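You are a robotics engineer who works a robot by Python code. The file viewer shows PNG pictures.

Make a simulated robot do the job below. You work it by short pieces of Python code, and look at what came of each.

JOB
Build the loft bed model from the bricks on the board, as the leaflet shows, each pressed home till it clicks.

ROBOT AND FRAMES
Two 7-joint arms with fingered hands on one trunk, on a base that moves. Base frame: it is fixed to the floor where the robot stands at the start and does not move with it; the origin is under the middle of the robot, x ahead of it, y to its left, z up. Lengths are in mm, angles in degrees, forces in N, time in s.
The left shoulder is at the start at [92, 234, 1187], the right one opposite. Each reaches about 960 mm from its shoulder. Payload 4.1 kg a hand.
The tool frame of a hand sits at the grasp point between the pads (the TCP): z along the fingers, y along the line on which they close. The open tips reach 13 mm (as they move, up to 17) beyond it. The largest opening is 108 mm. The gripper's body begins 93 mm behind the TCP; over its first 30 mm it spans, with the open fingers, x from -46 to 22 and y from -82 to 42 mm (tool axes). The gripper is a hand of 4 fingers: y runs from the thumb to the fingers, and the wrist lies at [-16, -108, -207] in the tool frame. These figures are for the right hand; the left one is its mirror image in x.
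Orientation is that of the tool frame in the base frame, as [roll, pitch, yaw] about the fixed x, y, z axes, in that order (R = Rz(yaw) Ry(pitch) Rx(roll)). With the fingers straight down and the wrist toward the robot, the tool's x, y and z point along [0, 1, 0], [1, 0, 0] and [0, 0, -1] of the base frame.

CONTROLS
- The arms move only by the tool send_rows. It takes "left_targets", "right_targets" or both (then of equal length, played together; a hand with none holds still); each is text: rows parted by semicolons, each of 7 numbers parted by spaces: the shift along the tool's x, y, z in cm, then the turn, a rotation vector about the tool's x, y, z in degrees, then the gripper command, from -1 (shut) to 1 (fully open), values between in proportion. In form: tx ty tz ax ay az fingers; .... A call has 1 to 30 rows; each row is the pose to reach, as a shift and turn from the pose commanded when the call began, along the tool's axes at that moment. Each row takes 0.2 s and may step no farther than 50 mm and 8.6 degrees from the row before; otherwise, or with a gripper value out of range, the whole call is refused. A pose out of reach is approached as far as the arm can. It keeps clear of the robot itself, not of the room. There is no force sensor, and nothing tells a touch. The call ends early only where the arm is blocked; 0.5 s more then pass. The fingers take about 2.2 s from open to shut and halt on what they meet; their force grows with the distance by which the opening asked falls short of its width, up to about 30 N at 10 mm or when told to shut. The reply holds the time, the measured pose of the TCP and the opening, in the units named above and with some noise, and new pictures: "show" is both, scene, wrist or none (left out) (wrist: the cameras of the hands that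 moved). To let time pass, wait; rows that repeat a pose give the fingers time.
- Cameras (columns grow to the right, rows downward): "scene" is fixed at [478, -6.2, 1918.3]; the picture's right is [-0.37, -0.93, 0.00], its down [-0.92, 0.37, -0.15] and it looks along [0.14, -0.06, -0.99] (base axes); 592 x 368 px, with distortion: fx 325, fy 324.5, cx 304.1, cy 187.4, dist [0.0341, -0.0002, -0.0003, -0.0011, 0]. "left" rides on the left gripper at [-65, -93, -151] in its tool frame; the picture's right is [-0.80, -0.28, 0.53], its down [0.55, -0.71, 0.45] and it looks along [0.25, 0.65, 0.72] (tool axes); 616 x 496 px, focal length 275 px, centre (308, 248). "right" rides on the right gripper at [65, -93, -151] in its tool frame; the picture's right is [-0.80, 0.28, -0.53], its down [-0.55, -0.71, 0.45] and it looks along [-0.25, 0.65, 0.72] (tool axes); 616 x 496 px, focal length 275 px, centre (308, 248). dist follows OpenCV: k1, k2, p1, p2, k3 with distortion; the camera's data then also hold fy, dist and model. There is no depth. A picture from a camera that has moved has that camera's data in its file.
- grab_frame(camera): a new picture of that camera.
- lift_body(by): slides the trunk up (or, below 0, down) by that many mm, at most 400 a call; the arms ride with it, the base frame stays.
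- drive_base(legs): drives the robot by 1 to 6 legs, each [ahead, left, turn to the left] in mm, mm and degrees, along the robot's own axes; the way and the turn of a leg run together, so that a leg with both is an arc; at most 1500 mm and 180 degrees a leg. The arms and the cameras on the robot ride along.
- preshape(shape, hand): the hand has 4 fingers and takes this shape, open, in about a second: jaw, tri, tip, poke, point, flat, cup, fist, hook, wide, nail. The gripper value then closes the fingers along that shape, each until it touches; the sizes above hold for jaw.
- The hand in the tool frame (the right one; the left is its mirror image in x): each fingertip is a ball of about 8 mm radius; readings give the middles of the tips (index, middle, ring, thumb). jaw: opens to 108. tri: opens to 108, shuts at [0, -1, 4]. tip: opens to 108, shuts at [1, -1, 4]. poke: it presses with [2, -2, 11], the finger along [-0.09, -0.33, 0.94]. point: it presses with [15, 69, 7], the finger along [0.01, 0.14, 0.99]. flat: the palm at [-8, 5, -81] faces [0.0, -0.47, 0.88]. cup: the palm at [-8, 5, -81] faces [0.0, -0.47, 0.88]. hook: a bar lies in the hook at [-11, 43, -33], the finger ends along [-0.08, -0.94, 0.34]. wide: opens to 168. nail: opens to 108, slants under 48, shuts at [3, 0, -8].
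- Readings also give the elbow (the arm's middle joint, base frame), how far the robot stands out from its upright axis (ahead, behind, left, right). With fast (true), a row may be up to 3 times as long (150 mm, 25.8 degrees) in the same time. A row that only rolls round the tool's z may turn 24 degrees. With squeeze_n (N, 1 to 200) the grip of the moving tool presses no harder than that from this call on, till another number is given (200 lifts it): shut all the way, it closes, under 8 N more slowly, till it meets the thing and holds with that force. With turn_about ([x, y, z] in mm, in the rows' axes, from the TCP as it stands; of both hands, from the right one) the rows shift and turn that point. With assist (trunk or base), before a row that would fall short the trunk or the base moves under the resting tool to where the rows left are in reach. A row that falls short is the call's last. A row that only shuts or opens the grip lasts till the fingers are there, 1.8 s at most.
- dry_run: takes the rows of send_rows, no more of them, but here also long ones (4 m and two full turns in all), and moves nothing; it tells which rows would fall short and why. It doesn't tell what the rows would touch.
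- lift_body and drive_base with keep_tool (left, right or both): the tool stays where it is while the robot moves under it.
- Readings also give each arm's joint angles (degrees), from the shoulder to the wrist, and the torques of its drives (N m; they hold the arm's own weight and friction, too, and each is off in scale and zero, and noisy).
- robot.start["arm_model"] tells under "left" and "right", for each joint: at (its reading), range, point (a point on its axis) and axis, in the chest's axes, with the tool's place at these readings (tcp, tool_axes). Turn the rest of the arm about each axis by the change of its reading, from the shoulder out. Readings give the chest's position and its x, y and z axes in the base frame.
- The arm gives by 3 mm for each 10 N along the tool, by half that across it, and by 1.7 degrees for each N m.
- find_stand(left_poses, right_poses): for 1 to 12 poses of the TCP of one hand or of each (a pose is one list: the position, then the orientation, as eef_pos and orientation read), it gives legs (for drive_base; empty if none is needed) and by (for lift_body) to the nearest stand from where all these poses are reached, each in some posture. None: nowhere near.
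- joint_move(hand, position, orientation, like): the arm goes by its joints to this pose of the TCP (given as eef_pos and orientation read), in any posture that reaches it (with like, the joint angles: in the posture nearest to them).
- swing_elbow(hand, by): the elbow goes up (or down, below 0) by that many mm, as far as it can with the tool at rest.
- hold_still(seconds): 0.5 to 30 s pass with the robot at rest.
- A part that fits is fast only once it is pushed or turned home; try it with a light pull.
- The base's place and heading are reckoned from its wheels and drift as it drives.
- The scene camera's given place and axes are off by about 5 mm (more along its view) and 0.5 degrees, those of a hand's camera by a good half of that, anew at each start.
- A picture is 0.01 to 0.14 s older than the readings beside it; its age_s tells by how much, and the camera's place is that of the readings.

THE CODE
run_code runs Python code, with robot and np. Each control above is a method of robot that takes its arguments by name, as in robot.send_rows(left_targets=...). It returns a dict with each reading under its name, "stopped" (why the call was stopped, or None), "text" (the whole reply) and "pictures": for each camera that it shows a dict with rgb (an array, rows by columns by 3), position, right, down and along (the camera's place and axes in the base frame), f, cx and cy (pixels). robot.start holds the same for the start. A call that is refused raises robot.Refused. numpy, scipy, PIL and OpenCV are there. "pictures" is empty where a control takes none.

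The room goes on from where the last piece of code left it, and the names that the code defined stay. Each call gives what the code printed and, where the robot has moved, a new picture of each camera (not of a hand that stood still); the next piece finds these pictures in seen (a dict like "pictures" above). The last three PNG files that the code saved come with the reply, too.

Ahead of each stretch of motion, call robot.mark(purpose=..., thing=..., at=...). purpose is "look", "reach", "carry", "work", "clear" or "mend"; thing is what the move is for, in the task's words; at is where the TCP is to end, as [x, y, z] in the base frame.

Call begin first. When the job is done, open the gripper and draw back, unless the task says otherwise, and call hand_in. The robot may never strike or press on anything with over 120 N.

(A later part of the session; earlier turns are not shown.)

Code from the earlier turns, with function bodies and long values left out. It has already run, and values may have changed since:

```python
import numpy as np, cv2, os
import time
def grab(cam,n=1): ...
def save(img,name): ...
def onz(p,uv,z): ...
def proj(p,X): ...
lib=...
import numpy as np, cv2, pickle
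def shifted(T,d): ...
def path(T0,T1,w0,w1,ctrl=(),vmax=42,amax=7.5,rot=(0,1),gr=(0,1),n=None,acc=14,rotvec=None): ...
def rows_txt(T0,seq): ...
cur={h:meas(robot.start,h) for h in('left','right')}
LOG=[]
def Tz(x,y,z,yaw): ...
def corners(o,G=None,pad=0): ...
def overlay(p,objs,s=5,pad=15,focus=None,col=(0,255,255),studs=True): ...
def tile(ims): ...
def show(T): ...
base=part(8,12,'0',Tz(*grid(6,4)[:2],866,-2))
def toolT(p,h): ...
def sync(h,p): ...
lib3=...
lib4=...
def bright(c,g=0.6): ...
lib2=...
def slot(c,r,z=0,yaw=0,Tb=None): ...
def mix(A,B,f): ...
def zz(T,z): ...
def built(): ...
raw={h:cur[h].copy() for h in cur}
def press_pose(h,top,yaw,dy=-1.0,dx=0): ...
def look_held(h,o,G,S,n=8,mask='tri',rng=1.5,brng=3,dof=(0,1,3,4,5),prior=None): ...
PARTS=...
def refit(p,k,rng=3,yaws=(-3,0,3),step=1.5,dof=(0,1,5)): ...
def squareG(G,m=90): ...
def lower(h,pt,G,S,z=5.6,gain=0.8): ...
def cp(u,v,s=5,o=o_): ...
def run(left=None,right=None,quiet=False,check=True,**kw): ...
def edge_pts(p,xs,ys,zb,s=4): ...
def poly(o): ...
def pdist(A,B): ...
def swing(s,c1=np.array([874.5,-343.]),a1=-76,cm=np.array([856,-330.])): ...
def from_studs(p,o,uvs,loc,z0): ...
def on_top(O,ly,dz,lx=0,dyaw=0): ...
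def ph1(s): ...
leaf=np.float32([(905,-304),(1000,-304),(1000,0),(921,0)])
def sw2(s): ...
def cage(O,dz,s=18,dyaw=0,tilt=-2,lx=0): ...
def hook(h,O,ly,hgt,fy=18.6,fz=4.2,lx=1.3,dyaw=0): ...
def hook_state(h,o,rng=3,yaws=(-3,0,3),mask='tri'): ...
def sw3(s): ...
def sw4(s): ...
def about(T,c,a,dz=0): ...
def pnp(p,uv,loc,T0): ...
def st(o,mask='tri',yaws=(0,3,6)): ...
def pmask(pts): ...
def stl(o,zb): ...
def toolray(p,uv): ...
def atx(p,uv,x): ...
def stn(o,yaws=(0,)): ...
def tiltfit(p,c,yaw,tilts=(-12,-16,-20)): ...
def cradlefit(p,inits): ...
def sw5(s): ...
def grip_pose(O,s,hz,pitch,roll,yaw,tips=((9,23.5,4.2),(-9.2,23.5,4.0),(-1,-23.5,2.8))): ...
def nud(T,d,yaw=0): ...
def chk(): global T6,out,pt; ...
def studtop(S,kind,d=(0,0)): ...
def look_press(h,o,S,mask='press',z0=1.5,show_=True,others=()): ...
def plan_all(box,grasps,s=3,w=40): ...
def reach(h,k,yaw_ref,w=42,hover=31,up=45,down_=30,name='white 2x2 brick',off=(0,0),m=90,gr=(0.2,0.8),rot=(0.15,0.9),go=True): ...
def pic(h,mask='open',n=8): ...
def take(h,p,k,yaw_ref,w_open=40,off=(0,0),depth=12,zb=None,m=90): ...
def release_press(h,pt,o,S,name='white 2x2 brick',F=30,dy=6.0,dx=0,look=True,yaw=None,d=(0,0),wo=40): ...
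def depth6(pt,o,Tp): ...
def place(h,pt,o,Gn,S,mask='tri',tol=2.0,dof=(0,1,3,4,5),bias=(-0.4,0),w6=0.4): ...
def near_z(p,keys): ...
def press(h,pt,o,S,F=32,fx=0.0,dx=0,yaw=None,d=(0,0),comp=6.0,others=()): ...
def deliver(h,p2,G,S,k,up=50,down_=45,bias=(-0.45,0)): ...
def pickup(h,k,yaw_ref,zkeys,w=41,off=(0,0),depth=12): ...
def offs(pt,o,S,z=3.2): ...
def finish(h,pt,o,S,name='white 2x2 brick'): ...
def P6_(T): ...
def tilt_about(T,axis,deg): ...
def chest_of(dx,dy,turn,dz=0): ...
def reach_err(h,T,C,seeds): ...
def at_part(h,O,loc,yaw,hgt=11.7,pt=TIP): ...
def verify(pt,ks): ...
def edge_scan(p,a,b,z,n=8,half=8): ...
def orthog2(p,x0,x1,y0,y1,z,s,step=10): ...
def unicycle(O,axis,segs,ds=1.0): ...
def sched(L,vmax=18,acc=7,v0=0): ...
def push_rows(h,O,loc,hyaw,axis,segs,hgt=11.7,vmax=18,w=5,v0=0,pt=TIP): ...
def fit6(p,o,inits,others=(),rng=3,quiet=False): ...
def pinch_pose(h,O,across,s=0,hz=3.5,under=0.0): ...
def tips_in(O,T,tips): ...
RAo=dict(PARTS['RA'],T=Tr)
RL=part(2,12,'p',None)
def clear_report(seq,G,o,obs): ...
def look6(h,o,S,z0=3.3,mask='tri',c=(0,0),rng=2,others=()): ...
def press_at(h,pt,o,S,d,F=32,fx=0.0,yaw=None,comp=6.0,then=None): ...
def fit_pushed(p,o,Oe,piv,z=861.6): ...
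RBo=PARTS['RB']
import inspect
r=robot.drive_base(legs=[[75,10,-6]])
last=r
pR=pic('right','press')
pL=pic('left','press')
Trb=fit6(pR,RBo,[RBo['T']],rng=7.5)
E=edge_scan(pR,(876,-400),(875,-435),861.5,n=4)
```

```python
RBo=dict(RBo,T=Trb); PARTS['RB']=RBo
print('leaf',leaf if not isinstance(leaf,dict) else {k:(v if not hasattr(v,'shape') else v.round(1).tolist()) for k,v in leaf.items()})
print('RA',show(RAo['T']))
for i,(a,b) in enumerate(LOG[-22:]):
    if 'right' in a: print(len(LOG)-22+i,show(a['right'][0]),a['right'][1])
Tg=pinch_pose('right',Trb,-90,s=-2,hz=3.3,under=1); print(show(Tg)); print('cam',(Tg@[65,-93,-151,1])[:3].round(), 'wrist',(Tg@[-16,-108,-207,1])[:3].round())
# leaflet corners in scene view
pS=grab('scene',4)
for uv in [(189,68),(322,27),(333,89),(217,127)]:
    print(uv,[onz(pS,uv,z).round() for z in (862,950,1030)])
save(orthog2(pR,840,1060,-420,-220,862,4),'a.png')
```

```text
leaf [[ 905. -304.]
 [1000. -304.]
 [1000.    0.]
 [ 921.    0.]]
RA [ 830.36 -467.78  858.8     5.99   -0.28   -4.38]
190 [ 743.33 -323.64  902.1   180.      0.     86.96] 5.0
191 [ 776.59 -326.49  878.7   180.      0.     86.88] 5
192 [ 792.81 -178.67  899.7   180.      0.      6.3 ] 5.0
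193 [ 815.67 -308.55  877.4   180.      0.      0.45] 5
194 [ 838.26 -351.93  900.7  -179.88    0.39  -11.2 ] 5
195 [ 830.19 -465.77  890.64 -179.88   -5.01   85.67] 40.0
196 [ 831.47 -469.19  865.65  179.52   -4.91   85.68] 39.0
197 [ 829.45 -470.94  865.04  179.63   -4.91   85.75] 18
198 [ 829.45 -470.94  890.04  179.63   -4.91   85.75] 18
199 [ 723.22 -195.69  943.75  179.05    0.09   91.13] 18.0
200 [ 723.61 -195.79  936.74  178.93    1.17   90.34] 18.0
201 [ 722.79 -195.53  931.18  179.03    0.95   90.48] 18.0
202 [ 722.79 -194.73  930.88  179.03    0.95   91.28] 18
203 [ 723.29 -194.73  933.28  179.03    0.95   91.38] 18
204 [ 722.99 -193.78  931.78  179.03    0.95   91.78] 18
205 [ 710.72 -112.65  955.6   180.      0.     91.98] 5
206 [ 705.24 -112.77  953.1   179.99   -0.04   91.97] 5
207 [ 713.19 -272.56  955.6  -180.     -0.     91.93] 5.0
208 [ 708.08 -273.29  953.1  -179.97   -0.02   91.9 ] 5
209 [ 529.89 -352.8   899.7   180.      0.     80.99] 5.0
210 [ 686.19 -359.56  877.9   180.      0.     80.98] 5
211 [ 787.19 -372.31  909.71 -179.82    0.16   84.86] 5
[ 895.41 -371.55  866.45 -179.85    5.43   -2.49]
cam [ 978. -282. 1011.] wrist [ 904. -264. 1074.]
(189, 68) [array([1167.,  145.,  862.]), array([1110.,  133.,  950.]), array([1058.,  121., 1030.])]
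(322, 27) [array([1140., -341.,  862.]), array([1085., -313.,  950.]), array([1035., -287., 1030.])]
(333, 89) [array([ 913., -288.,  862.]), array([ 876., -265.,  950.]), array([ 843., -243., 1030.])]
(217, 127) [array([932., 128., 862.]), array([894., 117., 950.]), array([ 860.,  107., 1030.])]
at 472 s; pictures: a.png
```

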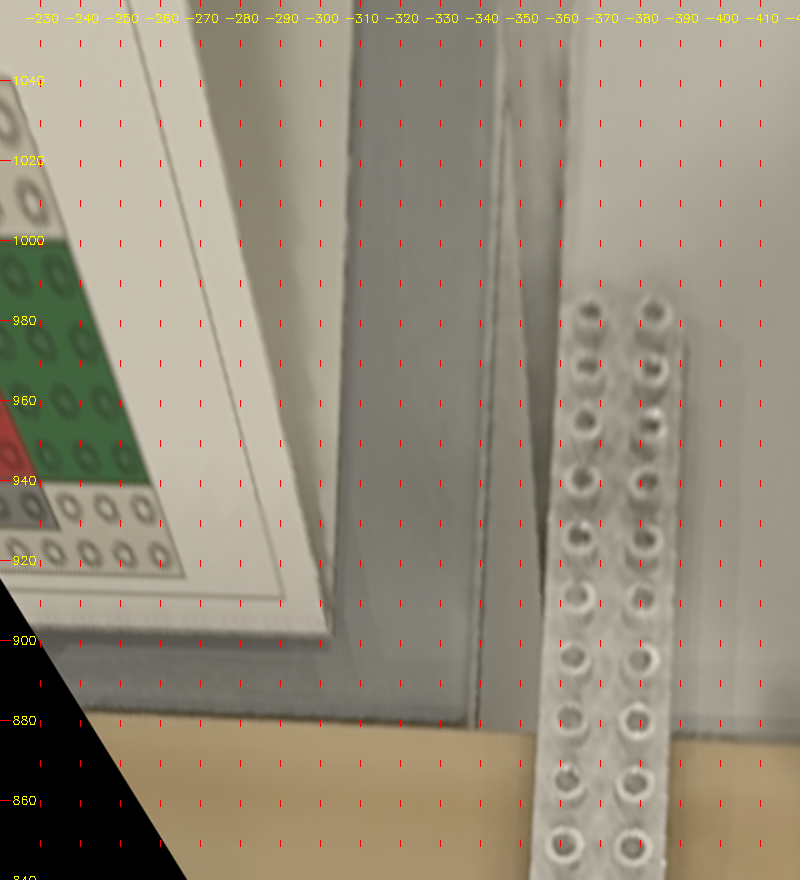

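```python
pS=grab('scene',8)
Tl=cur['left']; cl=(Tl@[-65,-93,-151,1])[:3]; Tr_=cur['right']; crr=(Tr_@[65,-93,-151,1])[:3]
print(cl,proj(pS,cl[None]),crr,proj(pS,crr[None]), 'mm/px',np.linalg.norm(cl-pS['position'])/325, pS['position'])
im=pS['rgb']
def zoom(im,x0,y0,x1,y1,s): return cv2.resize(bright(im[y0:y1,x0:x1].astype(np.float32)) if False else im[y0:y1,x0:x1],None,fx=s,fy=s,interpolation=cv2.INTER_CUBIC)
save(tile([zoom(im,215,140,275,200,8),zoom(im,370,40,430,100,8)]),'a.png')
save(zoom(im,180,15,350,135,6),'b.png')
save(zoom(pR['rgb'],0,0,260,220,4),'c.png')
```

```text
[ 706.33   55.24 1095.13] [[249.19 164.4 ]] [ 745.73 -358.73 1060.03] [[385.91 100.14]] mm/px 2.635254009195332 [ 478.    -6.2 1918.3]
at 472 s; pictures: a.png, b.png, c.png
```

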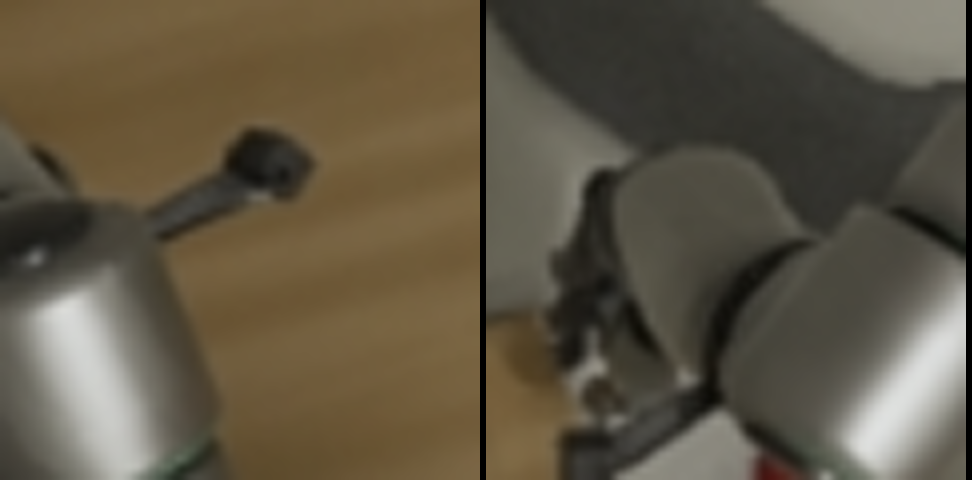

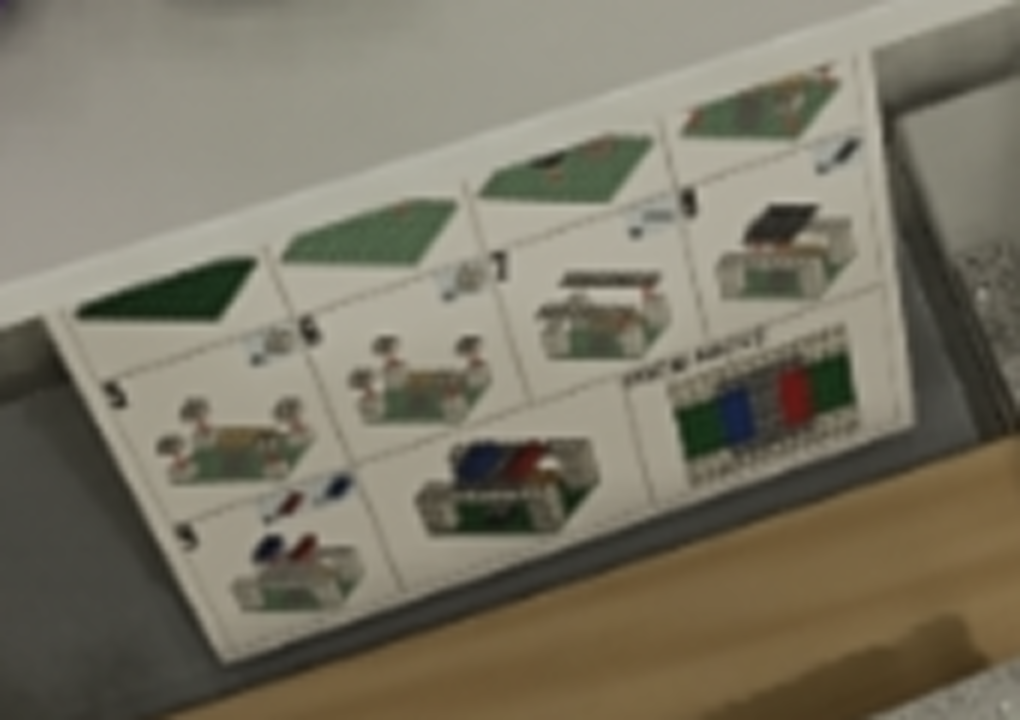

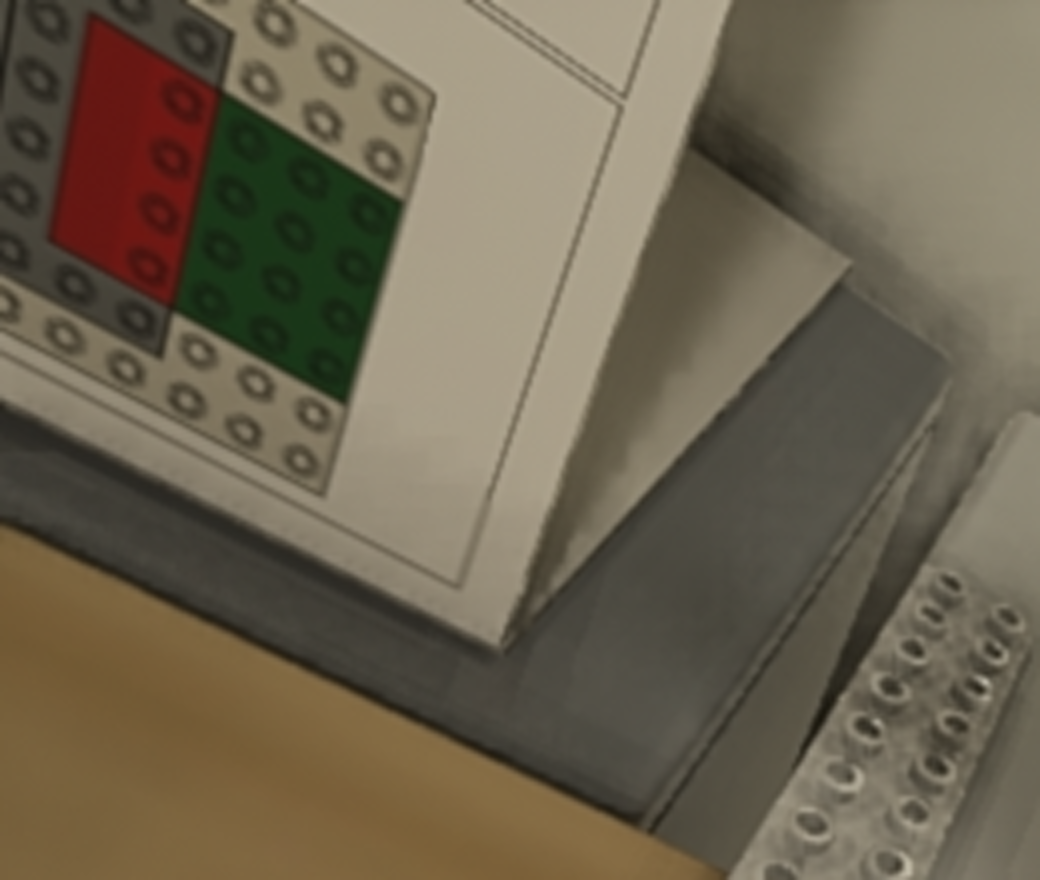

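```python
c0=onz(pR,(125.2,161.8),856); b1=onz(pR,(0,101),856); d=(b1-c0)/np.linalg.norm(b1-c0)
C=pR['position']; r1=onz(pR,(183.5,0),900)-C; nrm=np.cross(c0-C,r1); up=np.cross(nrm,d); up/=np.linalg.norm(up); up*=np.sign(up[2]); print(c0,d,up,np.degrees(np.arctan2(up[0],up[2])))
# scene check of the right edge
for z in (900,950,1000,1050):
    X=c0+up*(z-c0[2])/up[2]; print(X.round(),proj(pS,X[None]).round(1))
LF=(c0,np.cross(d,[np.sin(np.radians(30)),-0.03,np.cos(np.radians(30))])); nl=LF[1]/np.linalg.norm(LF[1]); nl*=-np.sign(nl[0]); print(nl)
def leafgap(T,h='right'):
    sg=1 if h=='right' else -1
    pts=[(67.5*sg,-99.5,-158),(25*sg,-82,-93),(25*sg,-70,-40),(25*sg,-70,-140)]
    return [round(float(((T@[*q,1])[:3]-c0)@nl)) for q in pts]
for u in (1,6.4,9,11,13):
    Tg=pinch_pose('right',Trb,-90,s=0,hz=3.3,under=0); Tg=Tg.copy(); P=(Tg@[-.9,0,3.6,1])[:3]; Tg=tilt_about(Tg,Trb[:3,1],-u); Tg[:3,3]=P-Tg[:3,:3]@[-.9,0,3.6]
    print(u,show(Tg),leafgap(Tg))
```

```text
[ 906.75 -300.58  856.  ] [0.01 1.   0.  ] [ 0.54 -0.01  0.84] 32.39806769345967
[ 935. -301.  900.] [[335.   76.6]]
[ 966. -301.  950.] [[332.8  60.2]]
[ 998. -301. 1000.] [[330.3  42.2]]
[1030. -302. 1050.] [[327.6  22.4]]
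[-0.87  0.01  0.5 ]
1 [ 897.39 -371.63  866.23 -179.83    5.43   -2.49] [14, 26, 5, 46]
6.4 [ 897.06 -371.62  866.33 -179.83    0.03   -2.51] [31, 36, 9, 59]
9 [ 896.89 -371.61  866.37 -179.83   -2.57   -2.52] [39, 40, 12, 66]
11 [ 896.77 -371.61  866.39 -179.83   -4.57   -2.52] [45, 43, 13, 70]
13 [ 896.64 -371.6   866.41 -179.83   -6.57   -2.53] [51, 46, 15, 75]
at 472 s; pictures: none, as the robot has not moved
```

```python
def pinch2(h,O,across,s,u,hz=3.3):
    Tg=pinch_pose(h,O,across,s=s,hz=hz,under=0).copy(); m=np.array([-.9 if h=='right' else .9,0,3.6]); P=(Tg@[*m,1])[:3]
    Tg=tilt_about(Tg,O[:3,1],-u); Tg[:3,3]=P-Tg[:3,:3]@m; return Tg
Tg=pinch2('right',Trb,-90,1.5,8); print(show(Tg),tips_in(Trb,Tg,[[9,28,4.5],[-9.7,28,4.5],[0,0,0],[-2,-28,2.7]]))
Th=shifted(Tg,[0,0,25]); T=cur['right']
seq=path(T,Th,5,40,ctrl=[T[:3,3]+[5,15,14],Th[:3,3]+[-12,-4,26]],rot=(0.0,0.9),gr=(0.15,0.85),acc=12)
print(len(seq),[leafgap(U)[0] for U,w in seq])
robot.mark(purpose='reach',thing='white 2x12 plate',at=list(Tg[:3,3]))
r=run(right=seq)
pR=pic('right'); Trb2=fit6(pR,RBo,[Trb],rng=3); print('tool',show(toolT(pR,'right')),pR['tips'].tolist()); print(tips_in(Trb2,toolT(pR,'right'),pR['tips']))
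print(edge_scan(pR,(880,-320),(878,-345),861.5,n=4).round(1))
save(overlay(pR,[dict(RBo,T=Trb2)],s=2,pad=25),'a.png')
```

```text
[ 898.45 -371.68  866.18 -179.83   -1.57   -2.51] [[11.4, -28.0, 3.8], [-7.1, -28.0, 1.2], [0.3, 28.0, 4.0]]
15 [248, 242, 231, 216, 201, 185, 168, 151, 134, 117, 100, 82, 67, 52, 47]
right t 475.3 [897.9, -371.4, 891.7] [-179.8, -1.5, -2.6] m-cmd [-0.5  0.3  0.5] [ 0.   0.1 -0.1] m-raw [-0.5  0.3  0.5] chest z 1170.4 w 37.3 tips [[8.8, 27.4, 5.2], [-8.8, 28.6, 4.0], [-1.7, -27.9, 2.8]] 
  fit6 [ 896.58 -369.13  858.89   -0.64    6.13   -2.64] 0.737 [0.02 0.04 0.06 0.09 0.05 0.03]
tool [ 898.34 -371.04  892.13 -179.78   -1.45   -2.61] [[8.8, 27.4, 5.2], [-8.8, 28.6, 4.0], [-26.8, -7.5, -60.6], [-1.7, -27.9, 2.8]]
[[7.7, -29.5, 28.8], [-9.9, -30.7, 27.7], [-3.1, 25.7, 30.6]]
[[ 885.7 -320.5]
 [ 884.1 -328.7]
 [ 883.4 -337. ]
 [ 884.7 -345.5]]
at 475 s; pictures: scene, right, a.png
```

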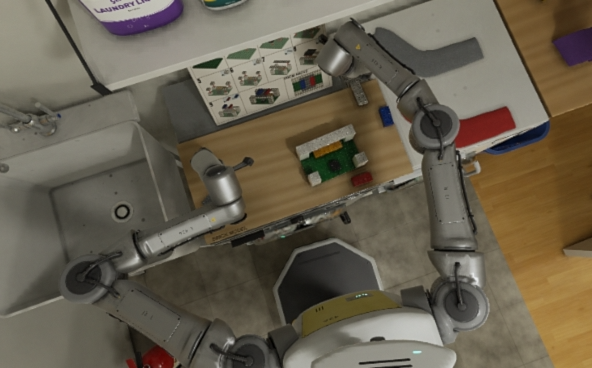

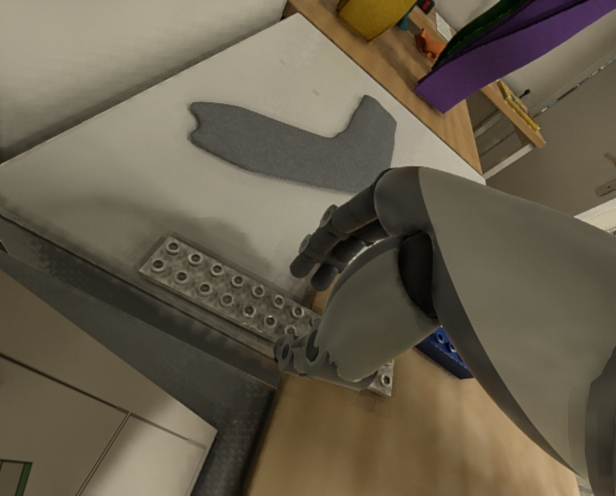

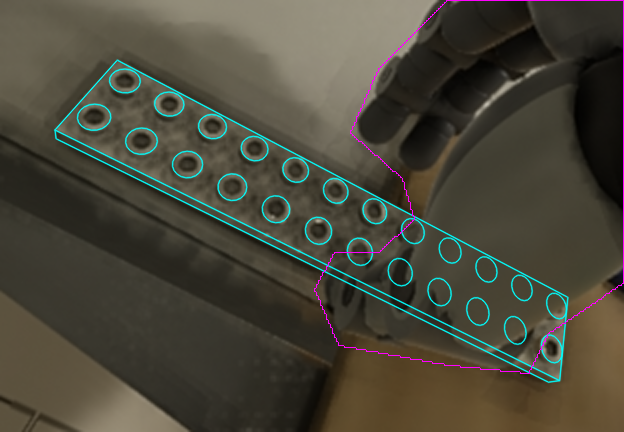

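```python
sync('right',pR); Trb=Trb2; Tg=pinch2('right',Trb,-90,2.0,7.5); T=cur['right']; print(show(Tg))
robot.mark(purpose='reach',thing='white 2x12 plate',at=list(Tg[:3,3]))
r=run(right=path(T,Tg,40,39,ctrl=[zz(Tg,T[2,3]-8)[:3,3]],vmax=12,acc=7,rot=(0,.6)))
pR=pic('right'); Trb3=fit6(pR,RBo,[Trb],rng=1.5); Tt=toolT(pR,'right'); print('tool',show(Tt)); print(tips_in(Trb3,Tt,pR['tips'])); print('G',show(np.linalg.inv(Tt)@Trb3))
save(overlay(pR,[dict(RBo,T=Trb3)],s=3,pad=25),'a.png')
```

```text
[ 899.74 -369.19  865.57  179.36   -1.37   -2.55]
right t 476.8 [897.3, -369.1, 866.0] [179.4, -1.8, -2.6] m-cmd [-2.4  0.1  0.4] [ 0.  -0.4 -0. ] m-raw [-2.6  0.8  1.4] chest z 1170.4 w 37.3 tips [[8.8, 27.4, 5.2], [-8.8, 28.6, 4.0], [-1.7, -27.9, 2.8]] 
  fit6 [ 896.52 -370.07  858.83   -0.4     5.99   -2.6 ] 0.77 [0.02 0.03 0.04 0.07 0.03 0.02]
tool [ 898.68 -369.29  865.71  179.5    -1.79   -2.58]
[[10.8, -26.6, 3.2], [-6.8, -27.8, 2.0], [0.1, 28.7, 4.0]]
G [  -2.33    0.81    6.82 -179.9    -7.78   -0.05]
at 477 s; pictures: scene, right, a.png
```

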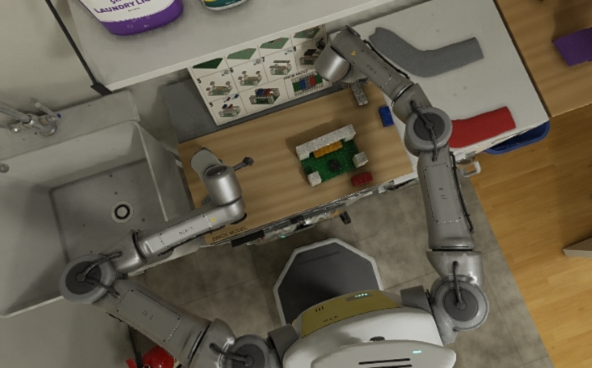

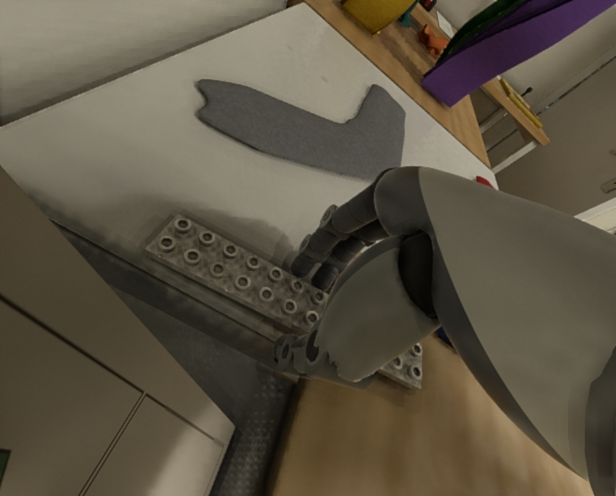

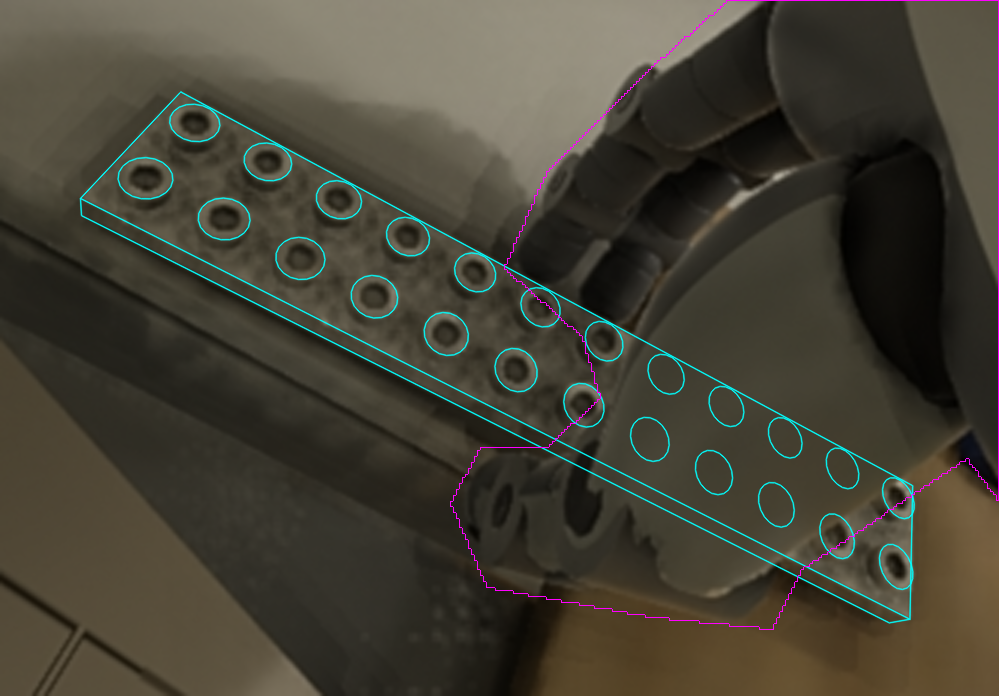

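```python
T=shifted(cur['right'],[0,-0.7,0.1])
robot.mark(purpose='reach',thing='white 2x12 plate',at=list(T[:3,3]))
r=run(right=[(T,18)],squeeze_n=25)
pR=pic('right','tri'); Trb4=fit6(pR,RBo,[Trb3],rng=1.5); Tt=toolT(pR,'right'); print(tips_in(Trb4,Tt,pR['tips'])); G=np.linalg.inv(Tt)@Trb4; print('G',show(G))
if 26<last['right_grip_width']<33 and max(abs(t[2]-3.2) for t in tips_in(Trb4,Tt,pR['tips']))<2.6:
    robot.mark(purpose='carry',thing='white 2x12 plate',at=list(slot(6,1,57.6)[:3,3]+[0,0,6.5]))
    r=run(right=path(T,shifted(T,[-4,0,28]),18,18,vmax=12,acc=6))
    pR=pic('right','tri'); Tt=toolT(pR,'right'); Trb5=fit6(pR,RBo,[Tt@G],rng=1.5); G=np.linalg.inv(Tt)@Trb5; print('G',show(G),tips_in(Trb5,Tt,pR['tips']))
    save(overlay(pR,[dict(RBo,T=Trb5)],s=3,pad=25),'a.png')
```

```text
right t 478.1 [897.6, -369.3, 865.9] [179.5, -1.7, -2.6] m-cmd [-2.1  0.6  0.2] [ 0.1 -0.3 -0. ] m-raw [-2.3  1.3  1.2] chest z 1170.4 w 24.2 tips [[9.6, 20.6, 3.7], [-10.0, 21.4, 3.2], [-1.0, -20.7, 3.4]] 
  fit6 [ 897.27 -369.16  859.42   -0.43    6.25   -1.19] 0.727 [0.02 0.04 0.05 0.08 0.04 0.03]
[[10.5, -21.2, 4.0], [-9.0, -21.5, 1.8], [1.0, 20.3, 2.9]]
G [  -1.92   -0.34    6.18 -179.94   -7.96   -1.46]
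at 478 s; pictures: scene, right
```

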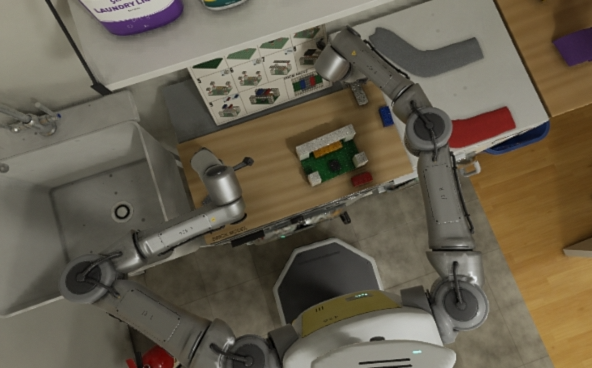

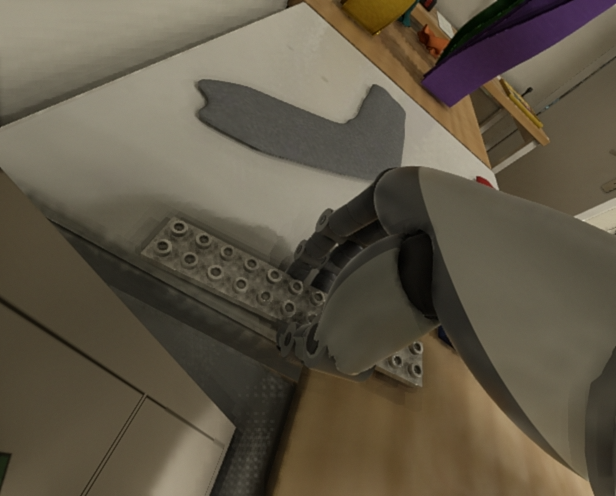

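```python
print([ (LOG[i][1]['right_grip_width'],LOG[i][1]['right_fingertips']) for i in (197,198)])
assert abs(LOG[197][1]['right_grip_width']-last['right_grip_width'])<2
T=cur['right']
robot.mark(purpose='carry',thing='white 2x12 plate',at=list(slot(6,1,57.6)[:3,3]+[0,0,6.5]))
r=run(right=path(T,shifted(T,[-5,0,28]),18,18,vmax=12,acc=6))
pR=pic('right','tri'); Tt=toolT(pR,'right'); Trb5=fit6(pR,RBo,[Tt@G],rng=1.5); G=np.linalg.inv(Tt)@Trb5; print('G',show(G),tips_in(Trb5,Tt,pR['tips']))
save(overlay(pR,[dict(RBo,T=Trb5)],s=3,pad=25),'a.png')
```

```text
[(25.3, [[10.4, 19.7, 4.6], [-10.2, 21.4, 4.1], [-27.1, -7.3, -65.6], [-1.3, -20.9, 3.2]]), (25.4, [[9.6, 21.1, 4.2], [-9.0, 21.2, 4.6], [-27.6, -3.9, -70.5], [-1.3, -20.9, 3.2]])]
right t 479.6 [892.7, -370.5, 893.7] [179.4, -1.9, -2.6] m-cmd [-2.  -0.6  0. ] [ 0.  -0.5 -0. ] m-raw [-2.1  0.   1. ] chest z 1170.4 w 24.3 tips [[9.6, 20.6, 3.7], [-8.8, 20.8, 4.2], [-0.2, -22.4, 2.9]] 
  fit6 [ 891.22 -369.77  887.79    0.36    6.04   -1.06] 0.753 [0.02 0.03 0.05 0.08 0.04 0.03]
G [  -2.01   -0.72    6.2  -179.04   -7.89   -1.6 ] [[10.6, -21.6, 4.3], [-7.6, -21.3, 1.3], [1.9, 21.7, 3.2]]
at 480 s; pictures: scene, right, a.png
```

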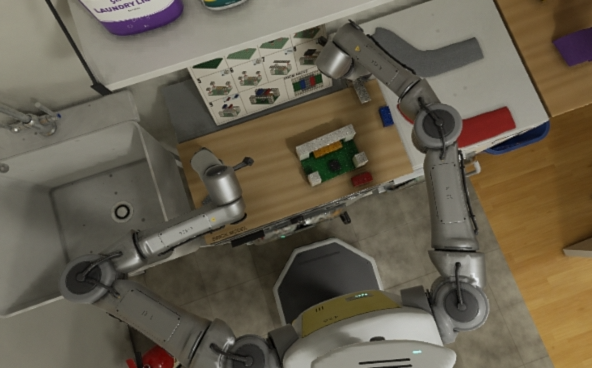

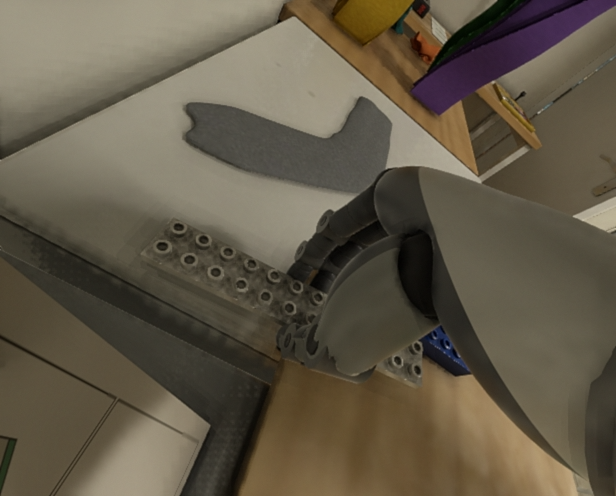

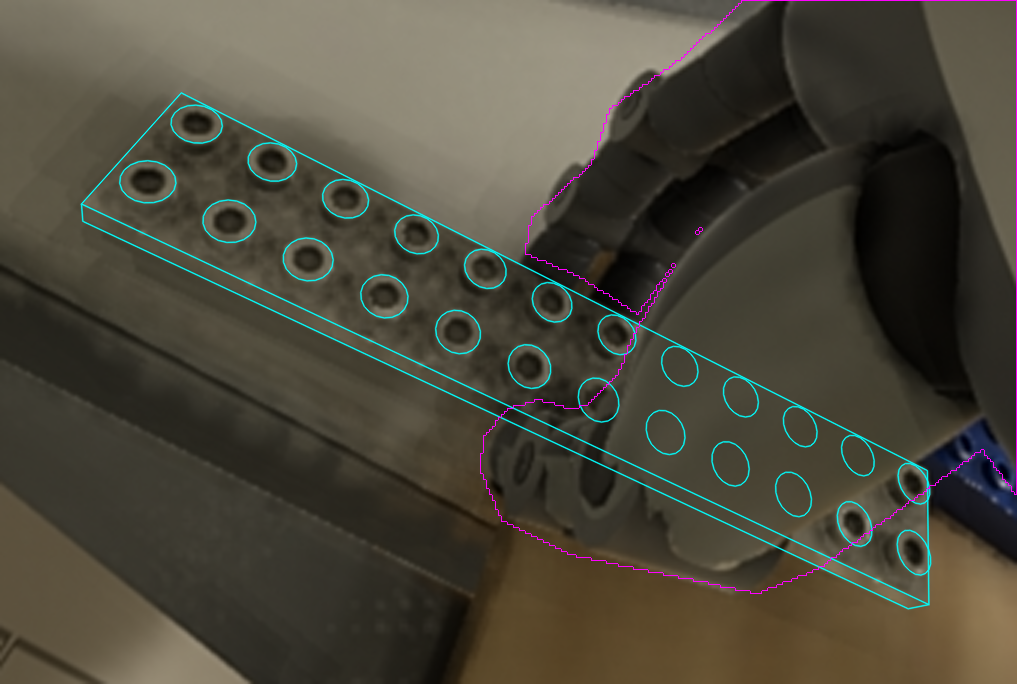

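```python
G=squareG(G); print(show(G)); S=(6,1,57.6,0); sync('right',pR); T=cur['right']
Th=slot(*S)@Tz(0,0,14,0)@np.linalg.inv(G); print(show(Th))
seq=path(T,Th,18,18,ctrl=[[835,-375,965],[700,-330,1010],Th[:3,3]+[0,0,50]],rot=(0.18,0.85),acc=10,vmax=40)
print(len(seq),clear_report(seq,G,RL,built()))
print([round(min(((corners(dict(RL,T=U@G))[:,:3]-c0)@nl))) for U,w in seq],[leafgap(U)[0] for U,w in seq])
print(robot.dry_run(right_targets=rows_txt(T,seq))['text'][:900])
for nm,Tx in (('down',shifted(Th,[0,0,-14])),('pressL',press_pose('right',studtop(S,'p',(0,80)),1,dy=11.5)),('pressR',press_pose('right',studtop(S,'p',(0,-80)),1,dy=11.5))):
    print(nm,show(Tx),robot.dry_run(right_targets=rows_txt(T,seq+[(Tx,18)]))['text'][:500])
```

```text
[ -2.01  -0.72   6.2  172.11  -0.95  88.53]
[ 625.07 -191.41  945.03  179.26   -7.91   89.62]
20 [(86, 881), (79, 892), (68, 908), (57, 927), (55, 942), (50, 950), (42, 956), (31, 961), (18, 965), (3, 969), (-13, 972), (-13, 975), (-15, 977), (-16, 978), (-16, 979), (-10, 977), (-16, 969), (-12, 956), (-16, 944), (-16, 939)]
[-54, -40, -15, 19, 49, 68, 84, 101, 117, 134, 152, 171, 190, 211, 233, 259, 271, 275, 273, 270] [58, 72, 96, 132, 175, 207, 236, 263, 288, 313, 337, 360, 381, 402, 422, 444, 461, 465, 462, 460]
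every row is in reach
right fingertips at the last pose, as now bent (base frame): [[646.0, -181.0, 943.0], [647.0, -200.0, 940.0], [621.0, -228.0, 1012.0], [604.0, -192.0, 942.0]]
down [ 625.07 -191.41  931.03  179.26   -7.91   89.62] every row is in reach
right fingertips at the last pose, as now bent (base frame): [[646.0, -181.0, 929.0], [647.0, -200.0, 926.0], [621.0, -228.0, 998.0], [604.0, -192.0, 928.0]]
pressL [ 611.37 -112.75  946.6   180.      0.     91.  ] every row is in reach
right fingertips at the last pose, as now bent (base frame): [[632.0, -102.0, 942.0], [633.0, -121.0, 942.0], [609.0, -140.0, 1018.0], [590.0, -114.0, 944.0]]
pressR [ 614.47 -272.72  946.6   180.      0.     91.  ] every row is in reach
right fingertips at the last pose, as now bent (base frame): [[636.0, -262.0, 943.0], [637.0, -281.0, 943.0], [612.0, -300.0, 1018.0], [594.0, -274.0, 944.0]]
at 480 s; pictures: scene
```

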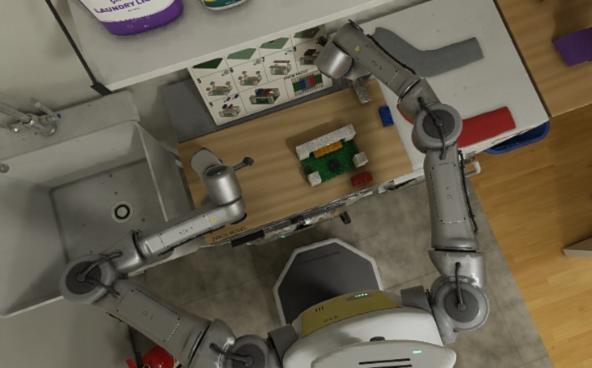

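```python
robot.mark(purpose='carry',thing='white 2x12 plate',at=list((slot(*S)@np.linalg.inv(G))[:3,3]))
r=run(right=seq); PARTS.pop('RB')
pt,Tp,Gn=look_held('right',RL,G,S,brng=6,rng=3)
G6=depth6(pt,RL,Tp)
save(overlay(pt,built()+[base,dict(RL,T=Tp)],s=2,pad=20),'a.png')
```

```text
right t 484.9 [626.4, -192.1, 946.2] [179.3, -7.9, 89.8] m-cmd [ 1.3 -0.7  1.2] [-0.   0.   0.2] m-raw [-0.5 -0.3  1.1] chest z 1170.2 w 24.5 tips [[9.6, 20.6, 3.7], [-8.8, 20.8, 4.2], [-0.8, -20.3, 3.2]] 
base [ 671.43 -190.9   862.5    -0.      0.23    1.34] 0.827
tool [ 625.38 -191.77  945.4   179.15   -7.92   89.77] tool-cmd [ 0.31 -0.36  0.37]
part 0.86 in tool [ -1.8   -0.53   6.23 172.3   -0.18  88.16] ycue -0.73
ERR [ 1.48 -0.7  14.37  0.19 -0.91  0.16]  with old G [ 1.28 -0.9  14.37  0.   -0.1  -0.1 ]
  6dof in tool [ -1.79  -0.55   6.13 172.28   0.01  88.14] 0.858 ycue -0.76
at 485 s; pictures: scene, right, a.png
```

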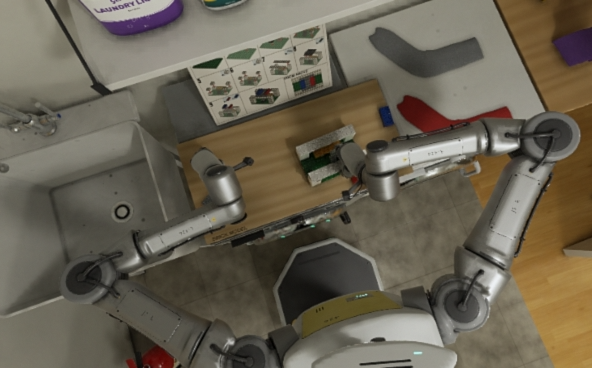

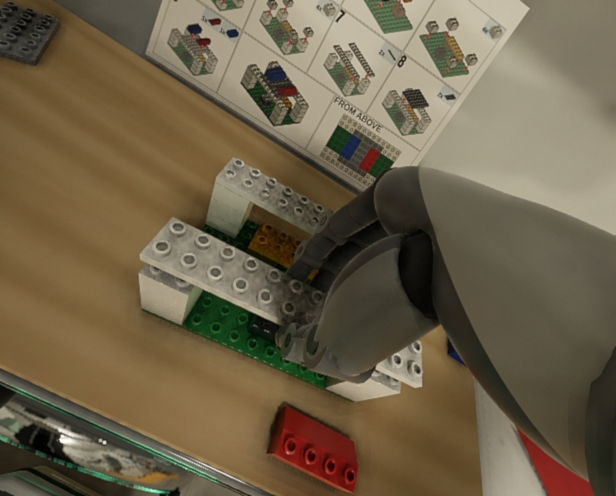

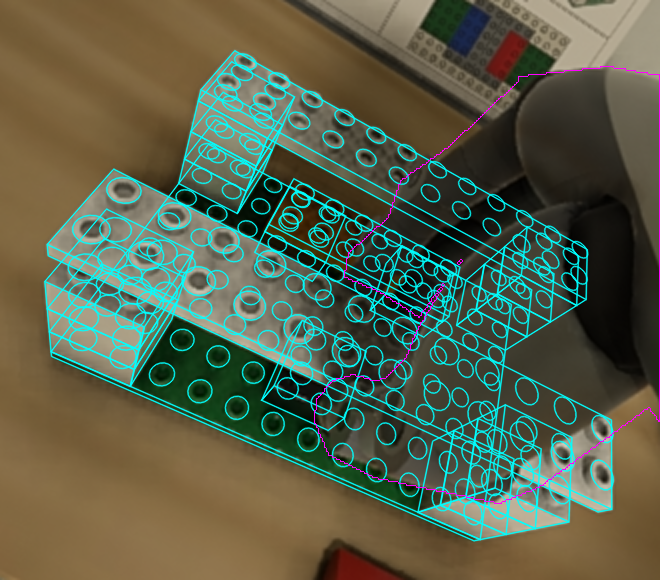

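```python
t0=time.time()
Gm=mix(mix(G,Gn,0.7),G6,0.4)
r=lower('right',pt,Gm,S,z=7,gain=0.9)
pt,Tp,G2=look_held('right',RL,Gm,S,brng=1.5,rng=0.75); G6=depth6(pt,RL,Tp)
print(time.time()-t0)
```

```text
right t 486.0 [625.6, -191.1, 938.5] [-179.9, -7.7, 89.7] m-cmd [1.4 0.  0.5] [-0.   0.1  0.2] m-raw [-0.   0.1  0.8] chest z 1170.2 w 24.3 tips [[9.6, 20.6, 3.7], [-8.8, 20.8, 4.2], [-0.9, -22.0, 3.7]] 
base [ 671.63 -191.33  862.91    0.02    0.33    1.36] 0.825
tool [ 624.47 -191.19  937.39  179.78   -7.61   89.73] tool-cmd [ 0.31 -0.07 -0.59]
part 0.86 in tool [ -1.83  -0.61   6.19 172.04   0.28  88.13] ycue 0.02
ERR [ 0.25  0.28  6.41 -0.36 -0.75  0.16]  with old G [ 0.29  0.27  6.41 -0.14 -0.21  0.14]
  6dof in tool [ -1.82  -0.62   6.19 172.02   0.34  88.14] 0.859 ycue 0.01
158.39464449882507
at 486 s; pictures: scene, right
```

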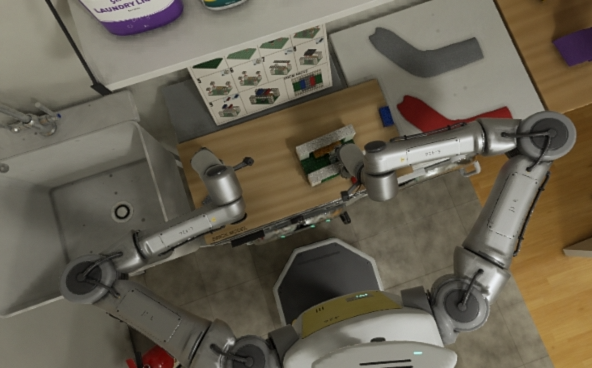

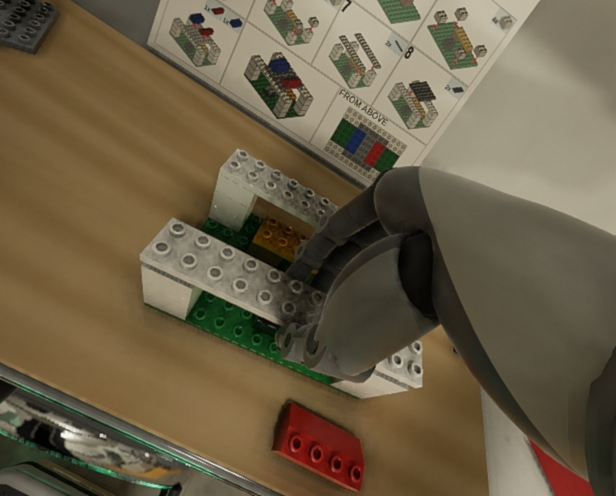

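```python
print(os.cpu_count(), len(os.sched_getaffinity(0)))
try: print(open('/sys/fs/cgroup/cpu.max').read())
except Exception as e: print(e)
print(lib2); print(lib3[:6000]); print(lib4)
import shutil; print(shutil.which('gcc'),shutil.which('cc'),shutil.which('g++'))
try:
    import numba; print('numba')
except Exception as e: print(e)
```

```text
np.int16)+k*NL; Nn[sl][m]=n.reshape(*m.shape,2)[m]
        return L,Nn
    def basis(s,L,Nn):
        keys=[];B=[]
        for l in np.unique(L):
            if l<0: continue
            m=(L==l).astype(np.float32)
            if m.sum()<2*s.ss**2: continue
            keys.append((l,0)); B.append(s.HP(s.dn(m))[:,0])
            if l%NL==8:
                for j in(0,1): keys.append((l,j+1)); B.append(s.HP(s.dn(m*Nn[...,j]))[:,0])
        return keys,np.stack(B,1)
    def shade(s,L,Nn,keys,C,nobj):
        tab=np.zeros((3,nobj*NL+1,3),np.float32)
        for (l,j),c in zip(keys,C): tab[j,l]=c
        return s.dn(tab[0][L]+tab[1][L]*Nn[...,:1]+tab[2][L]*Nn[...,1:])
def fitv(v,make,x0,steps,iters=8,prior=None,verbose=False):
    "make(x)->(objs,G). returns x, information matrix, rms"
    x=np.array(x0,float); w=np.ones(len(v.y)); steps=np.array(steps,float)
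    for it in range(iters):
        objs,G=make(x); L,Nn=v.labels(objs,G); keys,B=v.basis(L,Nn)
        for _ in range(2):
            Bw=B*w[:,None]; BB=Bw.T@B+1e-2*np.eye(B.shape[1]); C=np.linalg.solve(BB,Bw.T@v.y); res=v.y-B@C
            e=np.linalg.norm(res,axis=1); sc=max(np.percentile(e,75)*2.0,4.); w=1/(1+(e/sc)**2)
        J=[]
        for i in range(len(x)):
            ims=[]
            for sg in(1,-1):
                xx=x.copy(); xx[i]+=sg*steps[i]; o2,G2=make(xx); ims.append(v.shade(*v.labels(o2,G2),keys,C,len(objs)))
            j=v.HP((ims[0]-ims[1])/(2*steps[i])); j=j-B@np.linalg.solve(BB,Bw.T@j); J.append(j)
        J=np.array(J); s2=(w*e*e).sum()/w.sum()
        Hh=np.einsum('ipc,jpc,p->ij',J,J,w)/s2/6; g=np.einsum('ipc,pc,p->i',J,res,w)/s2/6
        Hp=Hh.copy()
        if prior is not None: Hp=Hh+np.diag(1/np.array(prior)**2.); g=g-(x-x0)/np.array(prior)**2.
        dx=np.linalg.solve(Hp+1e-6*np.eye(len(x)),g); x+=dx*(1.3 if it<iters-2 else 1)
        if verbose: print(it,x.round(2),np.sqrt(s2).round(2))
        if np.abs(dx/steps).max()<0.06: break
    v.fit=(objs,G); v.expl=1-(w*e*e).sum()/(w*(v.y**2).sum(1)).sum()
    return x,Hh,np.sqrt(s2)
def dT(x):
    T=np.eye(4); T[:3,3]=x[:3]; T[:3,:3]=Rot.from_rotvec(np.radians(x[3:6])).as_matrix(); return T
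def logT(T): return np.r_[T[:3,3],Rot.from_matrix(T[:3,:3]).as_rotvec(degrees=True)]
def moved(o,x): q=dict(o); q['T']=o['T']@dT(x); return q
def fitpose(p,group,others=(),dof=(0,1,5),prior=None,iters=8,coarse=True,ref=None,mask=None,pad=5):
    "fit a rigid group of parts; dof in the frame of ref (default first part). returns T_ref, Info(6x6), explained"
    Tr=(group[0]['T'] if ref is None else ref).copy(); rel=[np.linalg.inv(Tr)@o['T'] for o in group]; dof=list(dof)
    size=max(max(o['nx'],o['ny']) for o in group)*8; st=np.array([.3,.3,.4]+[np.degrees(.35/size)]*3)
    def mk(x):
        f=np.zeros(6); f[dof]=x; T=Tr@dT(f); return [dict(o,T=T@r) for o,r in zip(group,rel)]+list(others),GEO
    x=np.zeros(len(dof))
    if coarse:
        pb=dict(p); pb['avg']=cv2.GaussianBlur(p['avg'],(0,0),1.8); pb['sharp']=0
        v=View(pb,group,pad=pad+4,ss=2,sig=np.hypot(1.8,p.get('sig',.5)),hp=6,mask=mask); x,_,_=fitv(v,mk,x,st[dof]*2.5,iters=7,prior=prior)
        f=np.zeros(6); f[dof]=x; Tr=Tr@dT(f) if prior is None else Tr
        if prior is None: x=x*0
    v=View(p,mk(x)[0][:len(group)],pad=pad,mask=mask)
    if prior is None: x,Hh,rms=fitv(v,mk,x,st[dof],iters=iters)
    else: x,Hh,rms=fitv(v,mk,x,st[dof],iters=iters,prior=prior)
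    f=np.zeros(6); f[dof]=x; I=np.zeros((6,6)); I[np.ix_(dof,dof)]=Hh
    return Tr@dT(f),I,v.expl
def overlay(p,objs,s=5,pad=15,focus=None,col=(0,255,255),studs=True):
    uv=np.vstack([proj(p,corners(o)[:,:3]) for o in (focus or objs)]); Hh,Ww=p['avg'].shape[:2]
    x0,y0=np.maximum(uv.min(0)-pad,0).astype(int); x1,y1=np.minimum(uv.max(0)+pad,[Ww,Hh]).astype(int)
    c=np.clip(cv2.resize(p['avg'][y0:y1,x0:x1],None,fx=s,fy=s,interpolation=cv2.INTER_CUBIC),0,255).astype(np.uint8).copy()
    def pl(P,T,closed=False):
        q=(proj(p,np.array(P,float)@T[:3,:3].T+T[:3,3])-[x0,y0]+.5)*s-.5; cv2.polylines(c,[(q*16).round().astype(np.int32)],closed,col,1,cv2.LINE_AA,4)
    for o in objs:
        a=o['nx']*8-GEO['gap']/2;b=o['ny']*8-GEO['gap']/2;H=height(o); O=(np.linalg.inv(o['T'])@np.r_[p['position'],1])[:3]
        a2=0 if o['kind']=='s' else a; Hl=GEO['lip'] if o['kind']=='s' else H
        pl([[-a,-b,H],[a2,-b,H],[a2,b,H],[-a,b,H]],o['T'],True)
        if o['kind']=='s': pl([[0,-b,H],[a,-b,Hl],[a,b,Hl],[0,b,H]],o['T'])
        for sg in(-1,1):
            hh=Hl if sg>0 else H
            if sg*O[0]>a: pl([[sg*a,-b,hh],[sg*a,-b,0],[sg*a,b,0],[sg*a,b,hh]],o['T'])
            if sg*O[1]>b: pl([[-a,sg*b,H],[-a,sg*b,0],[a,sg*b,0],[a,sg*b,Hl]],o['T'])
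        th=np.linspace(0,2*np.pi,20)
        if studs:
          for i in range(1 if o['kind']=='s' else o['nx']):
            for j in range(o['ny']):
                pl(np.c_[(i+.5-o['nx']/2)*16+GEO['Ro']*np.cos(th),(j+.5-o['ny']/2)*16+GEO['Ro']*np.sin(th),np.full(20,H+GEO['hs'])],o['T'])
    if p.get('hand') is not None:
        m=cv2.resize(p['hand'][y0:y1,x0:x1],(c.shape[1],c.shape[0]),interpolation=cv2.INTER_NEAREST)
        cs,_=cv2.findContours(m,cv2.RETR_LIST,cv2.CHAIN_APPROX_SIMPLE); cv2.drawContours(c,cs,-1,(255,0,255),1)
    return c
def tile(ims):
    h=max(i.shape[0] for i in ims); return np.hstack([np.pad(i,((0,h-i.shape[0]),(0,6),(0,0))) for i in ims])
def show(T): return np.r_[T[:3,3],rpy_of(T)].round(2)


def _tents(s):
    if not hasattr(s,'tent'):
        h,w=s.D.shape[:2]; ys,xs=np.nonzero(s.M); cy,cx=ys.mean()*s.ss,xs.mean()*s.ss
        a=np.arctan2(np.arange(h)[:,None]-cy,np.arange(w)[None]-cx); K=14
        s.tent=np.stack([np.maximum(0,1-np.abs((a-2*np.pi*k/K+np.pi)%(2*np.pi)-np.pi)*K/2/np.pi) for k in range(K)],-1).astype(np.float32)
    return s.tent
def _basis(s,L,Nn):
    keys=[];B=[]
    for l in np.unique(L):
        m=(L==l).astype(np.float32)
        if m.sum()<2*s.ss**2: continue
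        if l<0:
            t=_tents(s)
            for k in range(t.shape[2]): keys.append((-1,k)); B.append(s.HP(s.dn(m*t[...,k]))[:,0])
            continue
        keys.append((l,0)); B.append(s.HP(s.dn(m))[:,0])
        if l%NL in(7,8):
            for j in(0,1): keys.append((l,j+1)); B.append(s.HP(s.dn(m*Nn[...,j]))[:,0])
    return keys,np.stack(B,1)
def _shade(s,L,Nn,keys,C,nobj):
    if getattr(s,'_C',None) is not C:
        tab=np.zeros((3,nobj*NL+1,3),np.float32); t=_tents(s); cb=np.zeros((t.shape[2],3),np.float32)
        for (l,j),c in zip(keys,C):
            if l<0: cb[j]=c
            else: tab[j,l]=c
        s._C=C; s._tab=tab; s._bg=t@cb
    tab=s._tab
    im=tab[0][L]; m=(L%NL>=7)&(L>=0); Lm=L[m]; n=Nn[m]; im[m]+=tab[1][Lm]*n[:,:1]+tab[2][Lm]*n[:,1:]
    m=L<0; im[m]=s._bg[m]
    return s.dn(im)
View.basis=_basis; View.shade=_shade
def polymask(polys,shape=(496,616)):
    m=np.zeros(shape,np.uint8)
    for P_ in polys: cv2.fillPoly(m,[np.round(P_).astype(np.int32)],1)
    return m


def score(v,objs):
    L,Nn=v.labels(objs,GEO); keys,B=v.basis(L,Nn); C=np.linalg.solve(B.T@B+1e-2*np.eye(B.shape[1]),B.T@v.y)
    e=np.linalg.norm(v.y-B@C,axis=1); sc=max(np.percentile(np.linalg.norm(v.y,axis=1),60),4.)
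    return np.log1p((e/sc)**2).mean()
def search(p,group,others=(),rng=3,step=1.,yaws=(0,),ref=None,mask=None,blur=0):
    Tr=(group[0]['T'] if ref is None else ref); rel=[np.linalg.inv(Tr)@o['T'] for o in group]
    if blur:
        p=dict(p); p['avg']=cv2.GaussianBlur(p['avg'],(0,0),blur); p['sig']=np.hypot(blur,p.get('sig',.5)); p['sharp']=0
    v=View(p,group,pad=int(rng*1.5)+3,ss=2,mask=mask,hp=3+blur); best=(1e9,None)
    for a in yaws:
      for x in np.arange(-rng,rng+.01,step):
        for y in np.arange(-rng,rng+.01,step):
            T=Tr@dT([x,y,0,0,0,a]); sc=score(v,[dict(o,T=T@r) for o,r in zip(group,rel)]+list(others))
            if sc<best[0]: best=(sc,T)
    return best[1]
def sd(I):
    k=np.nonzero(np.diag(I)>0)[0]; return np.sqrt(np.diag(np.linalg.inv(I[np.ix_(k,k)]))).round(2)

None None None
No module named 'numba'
at 486 s; pictures: none, as the robot has not moved
```

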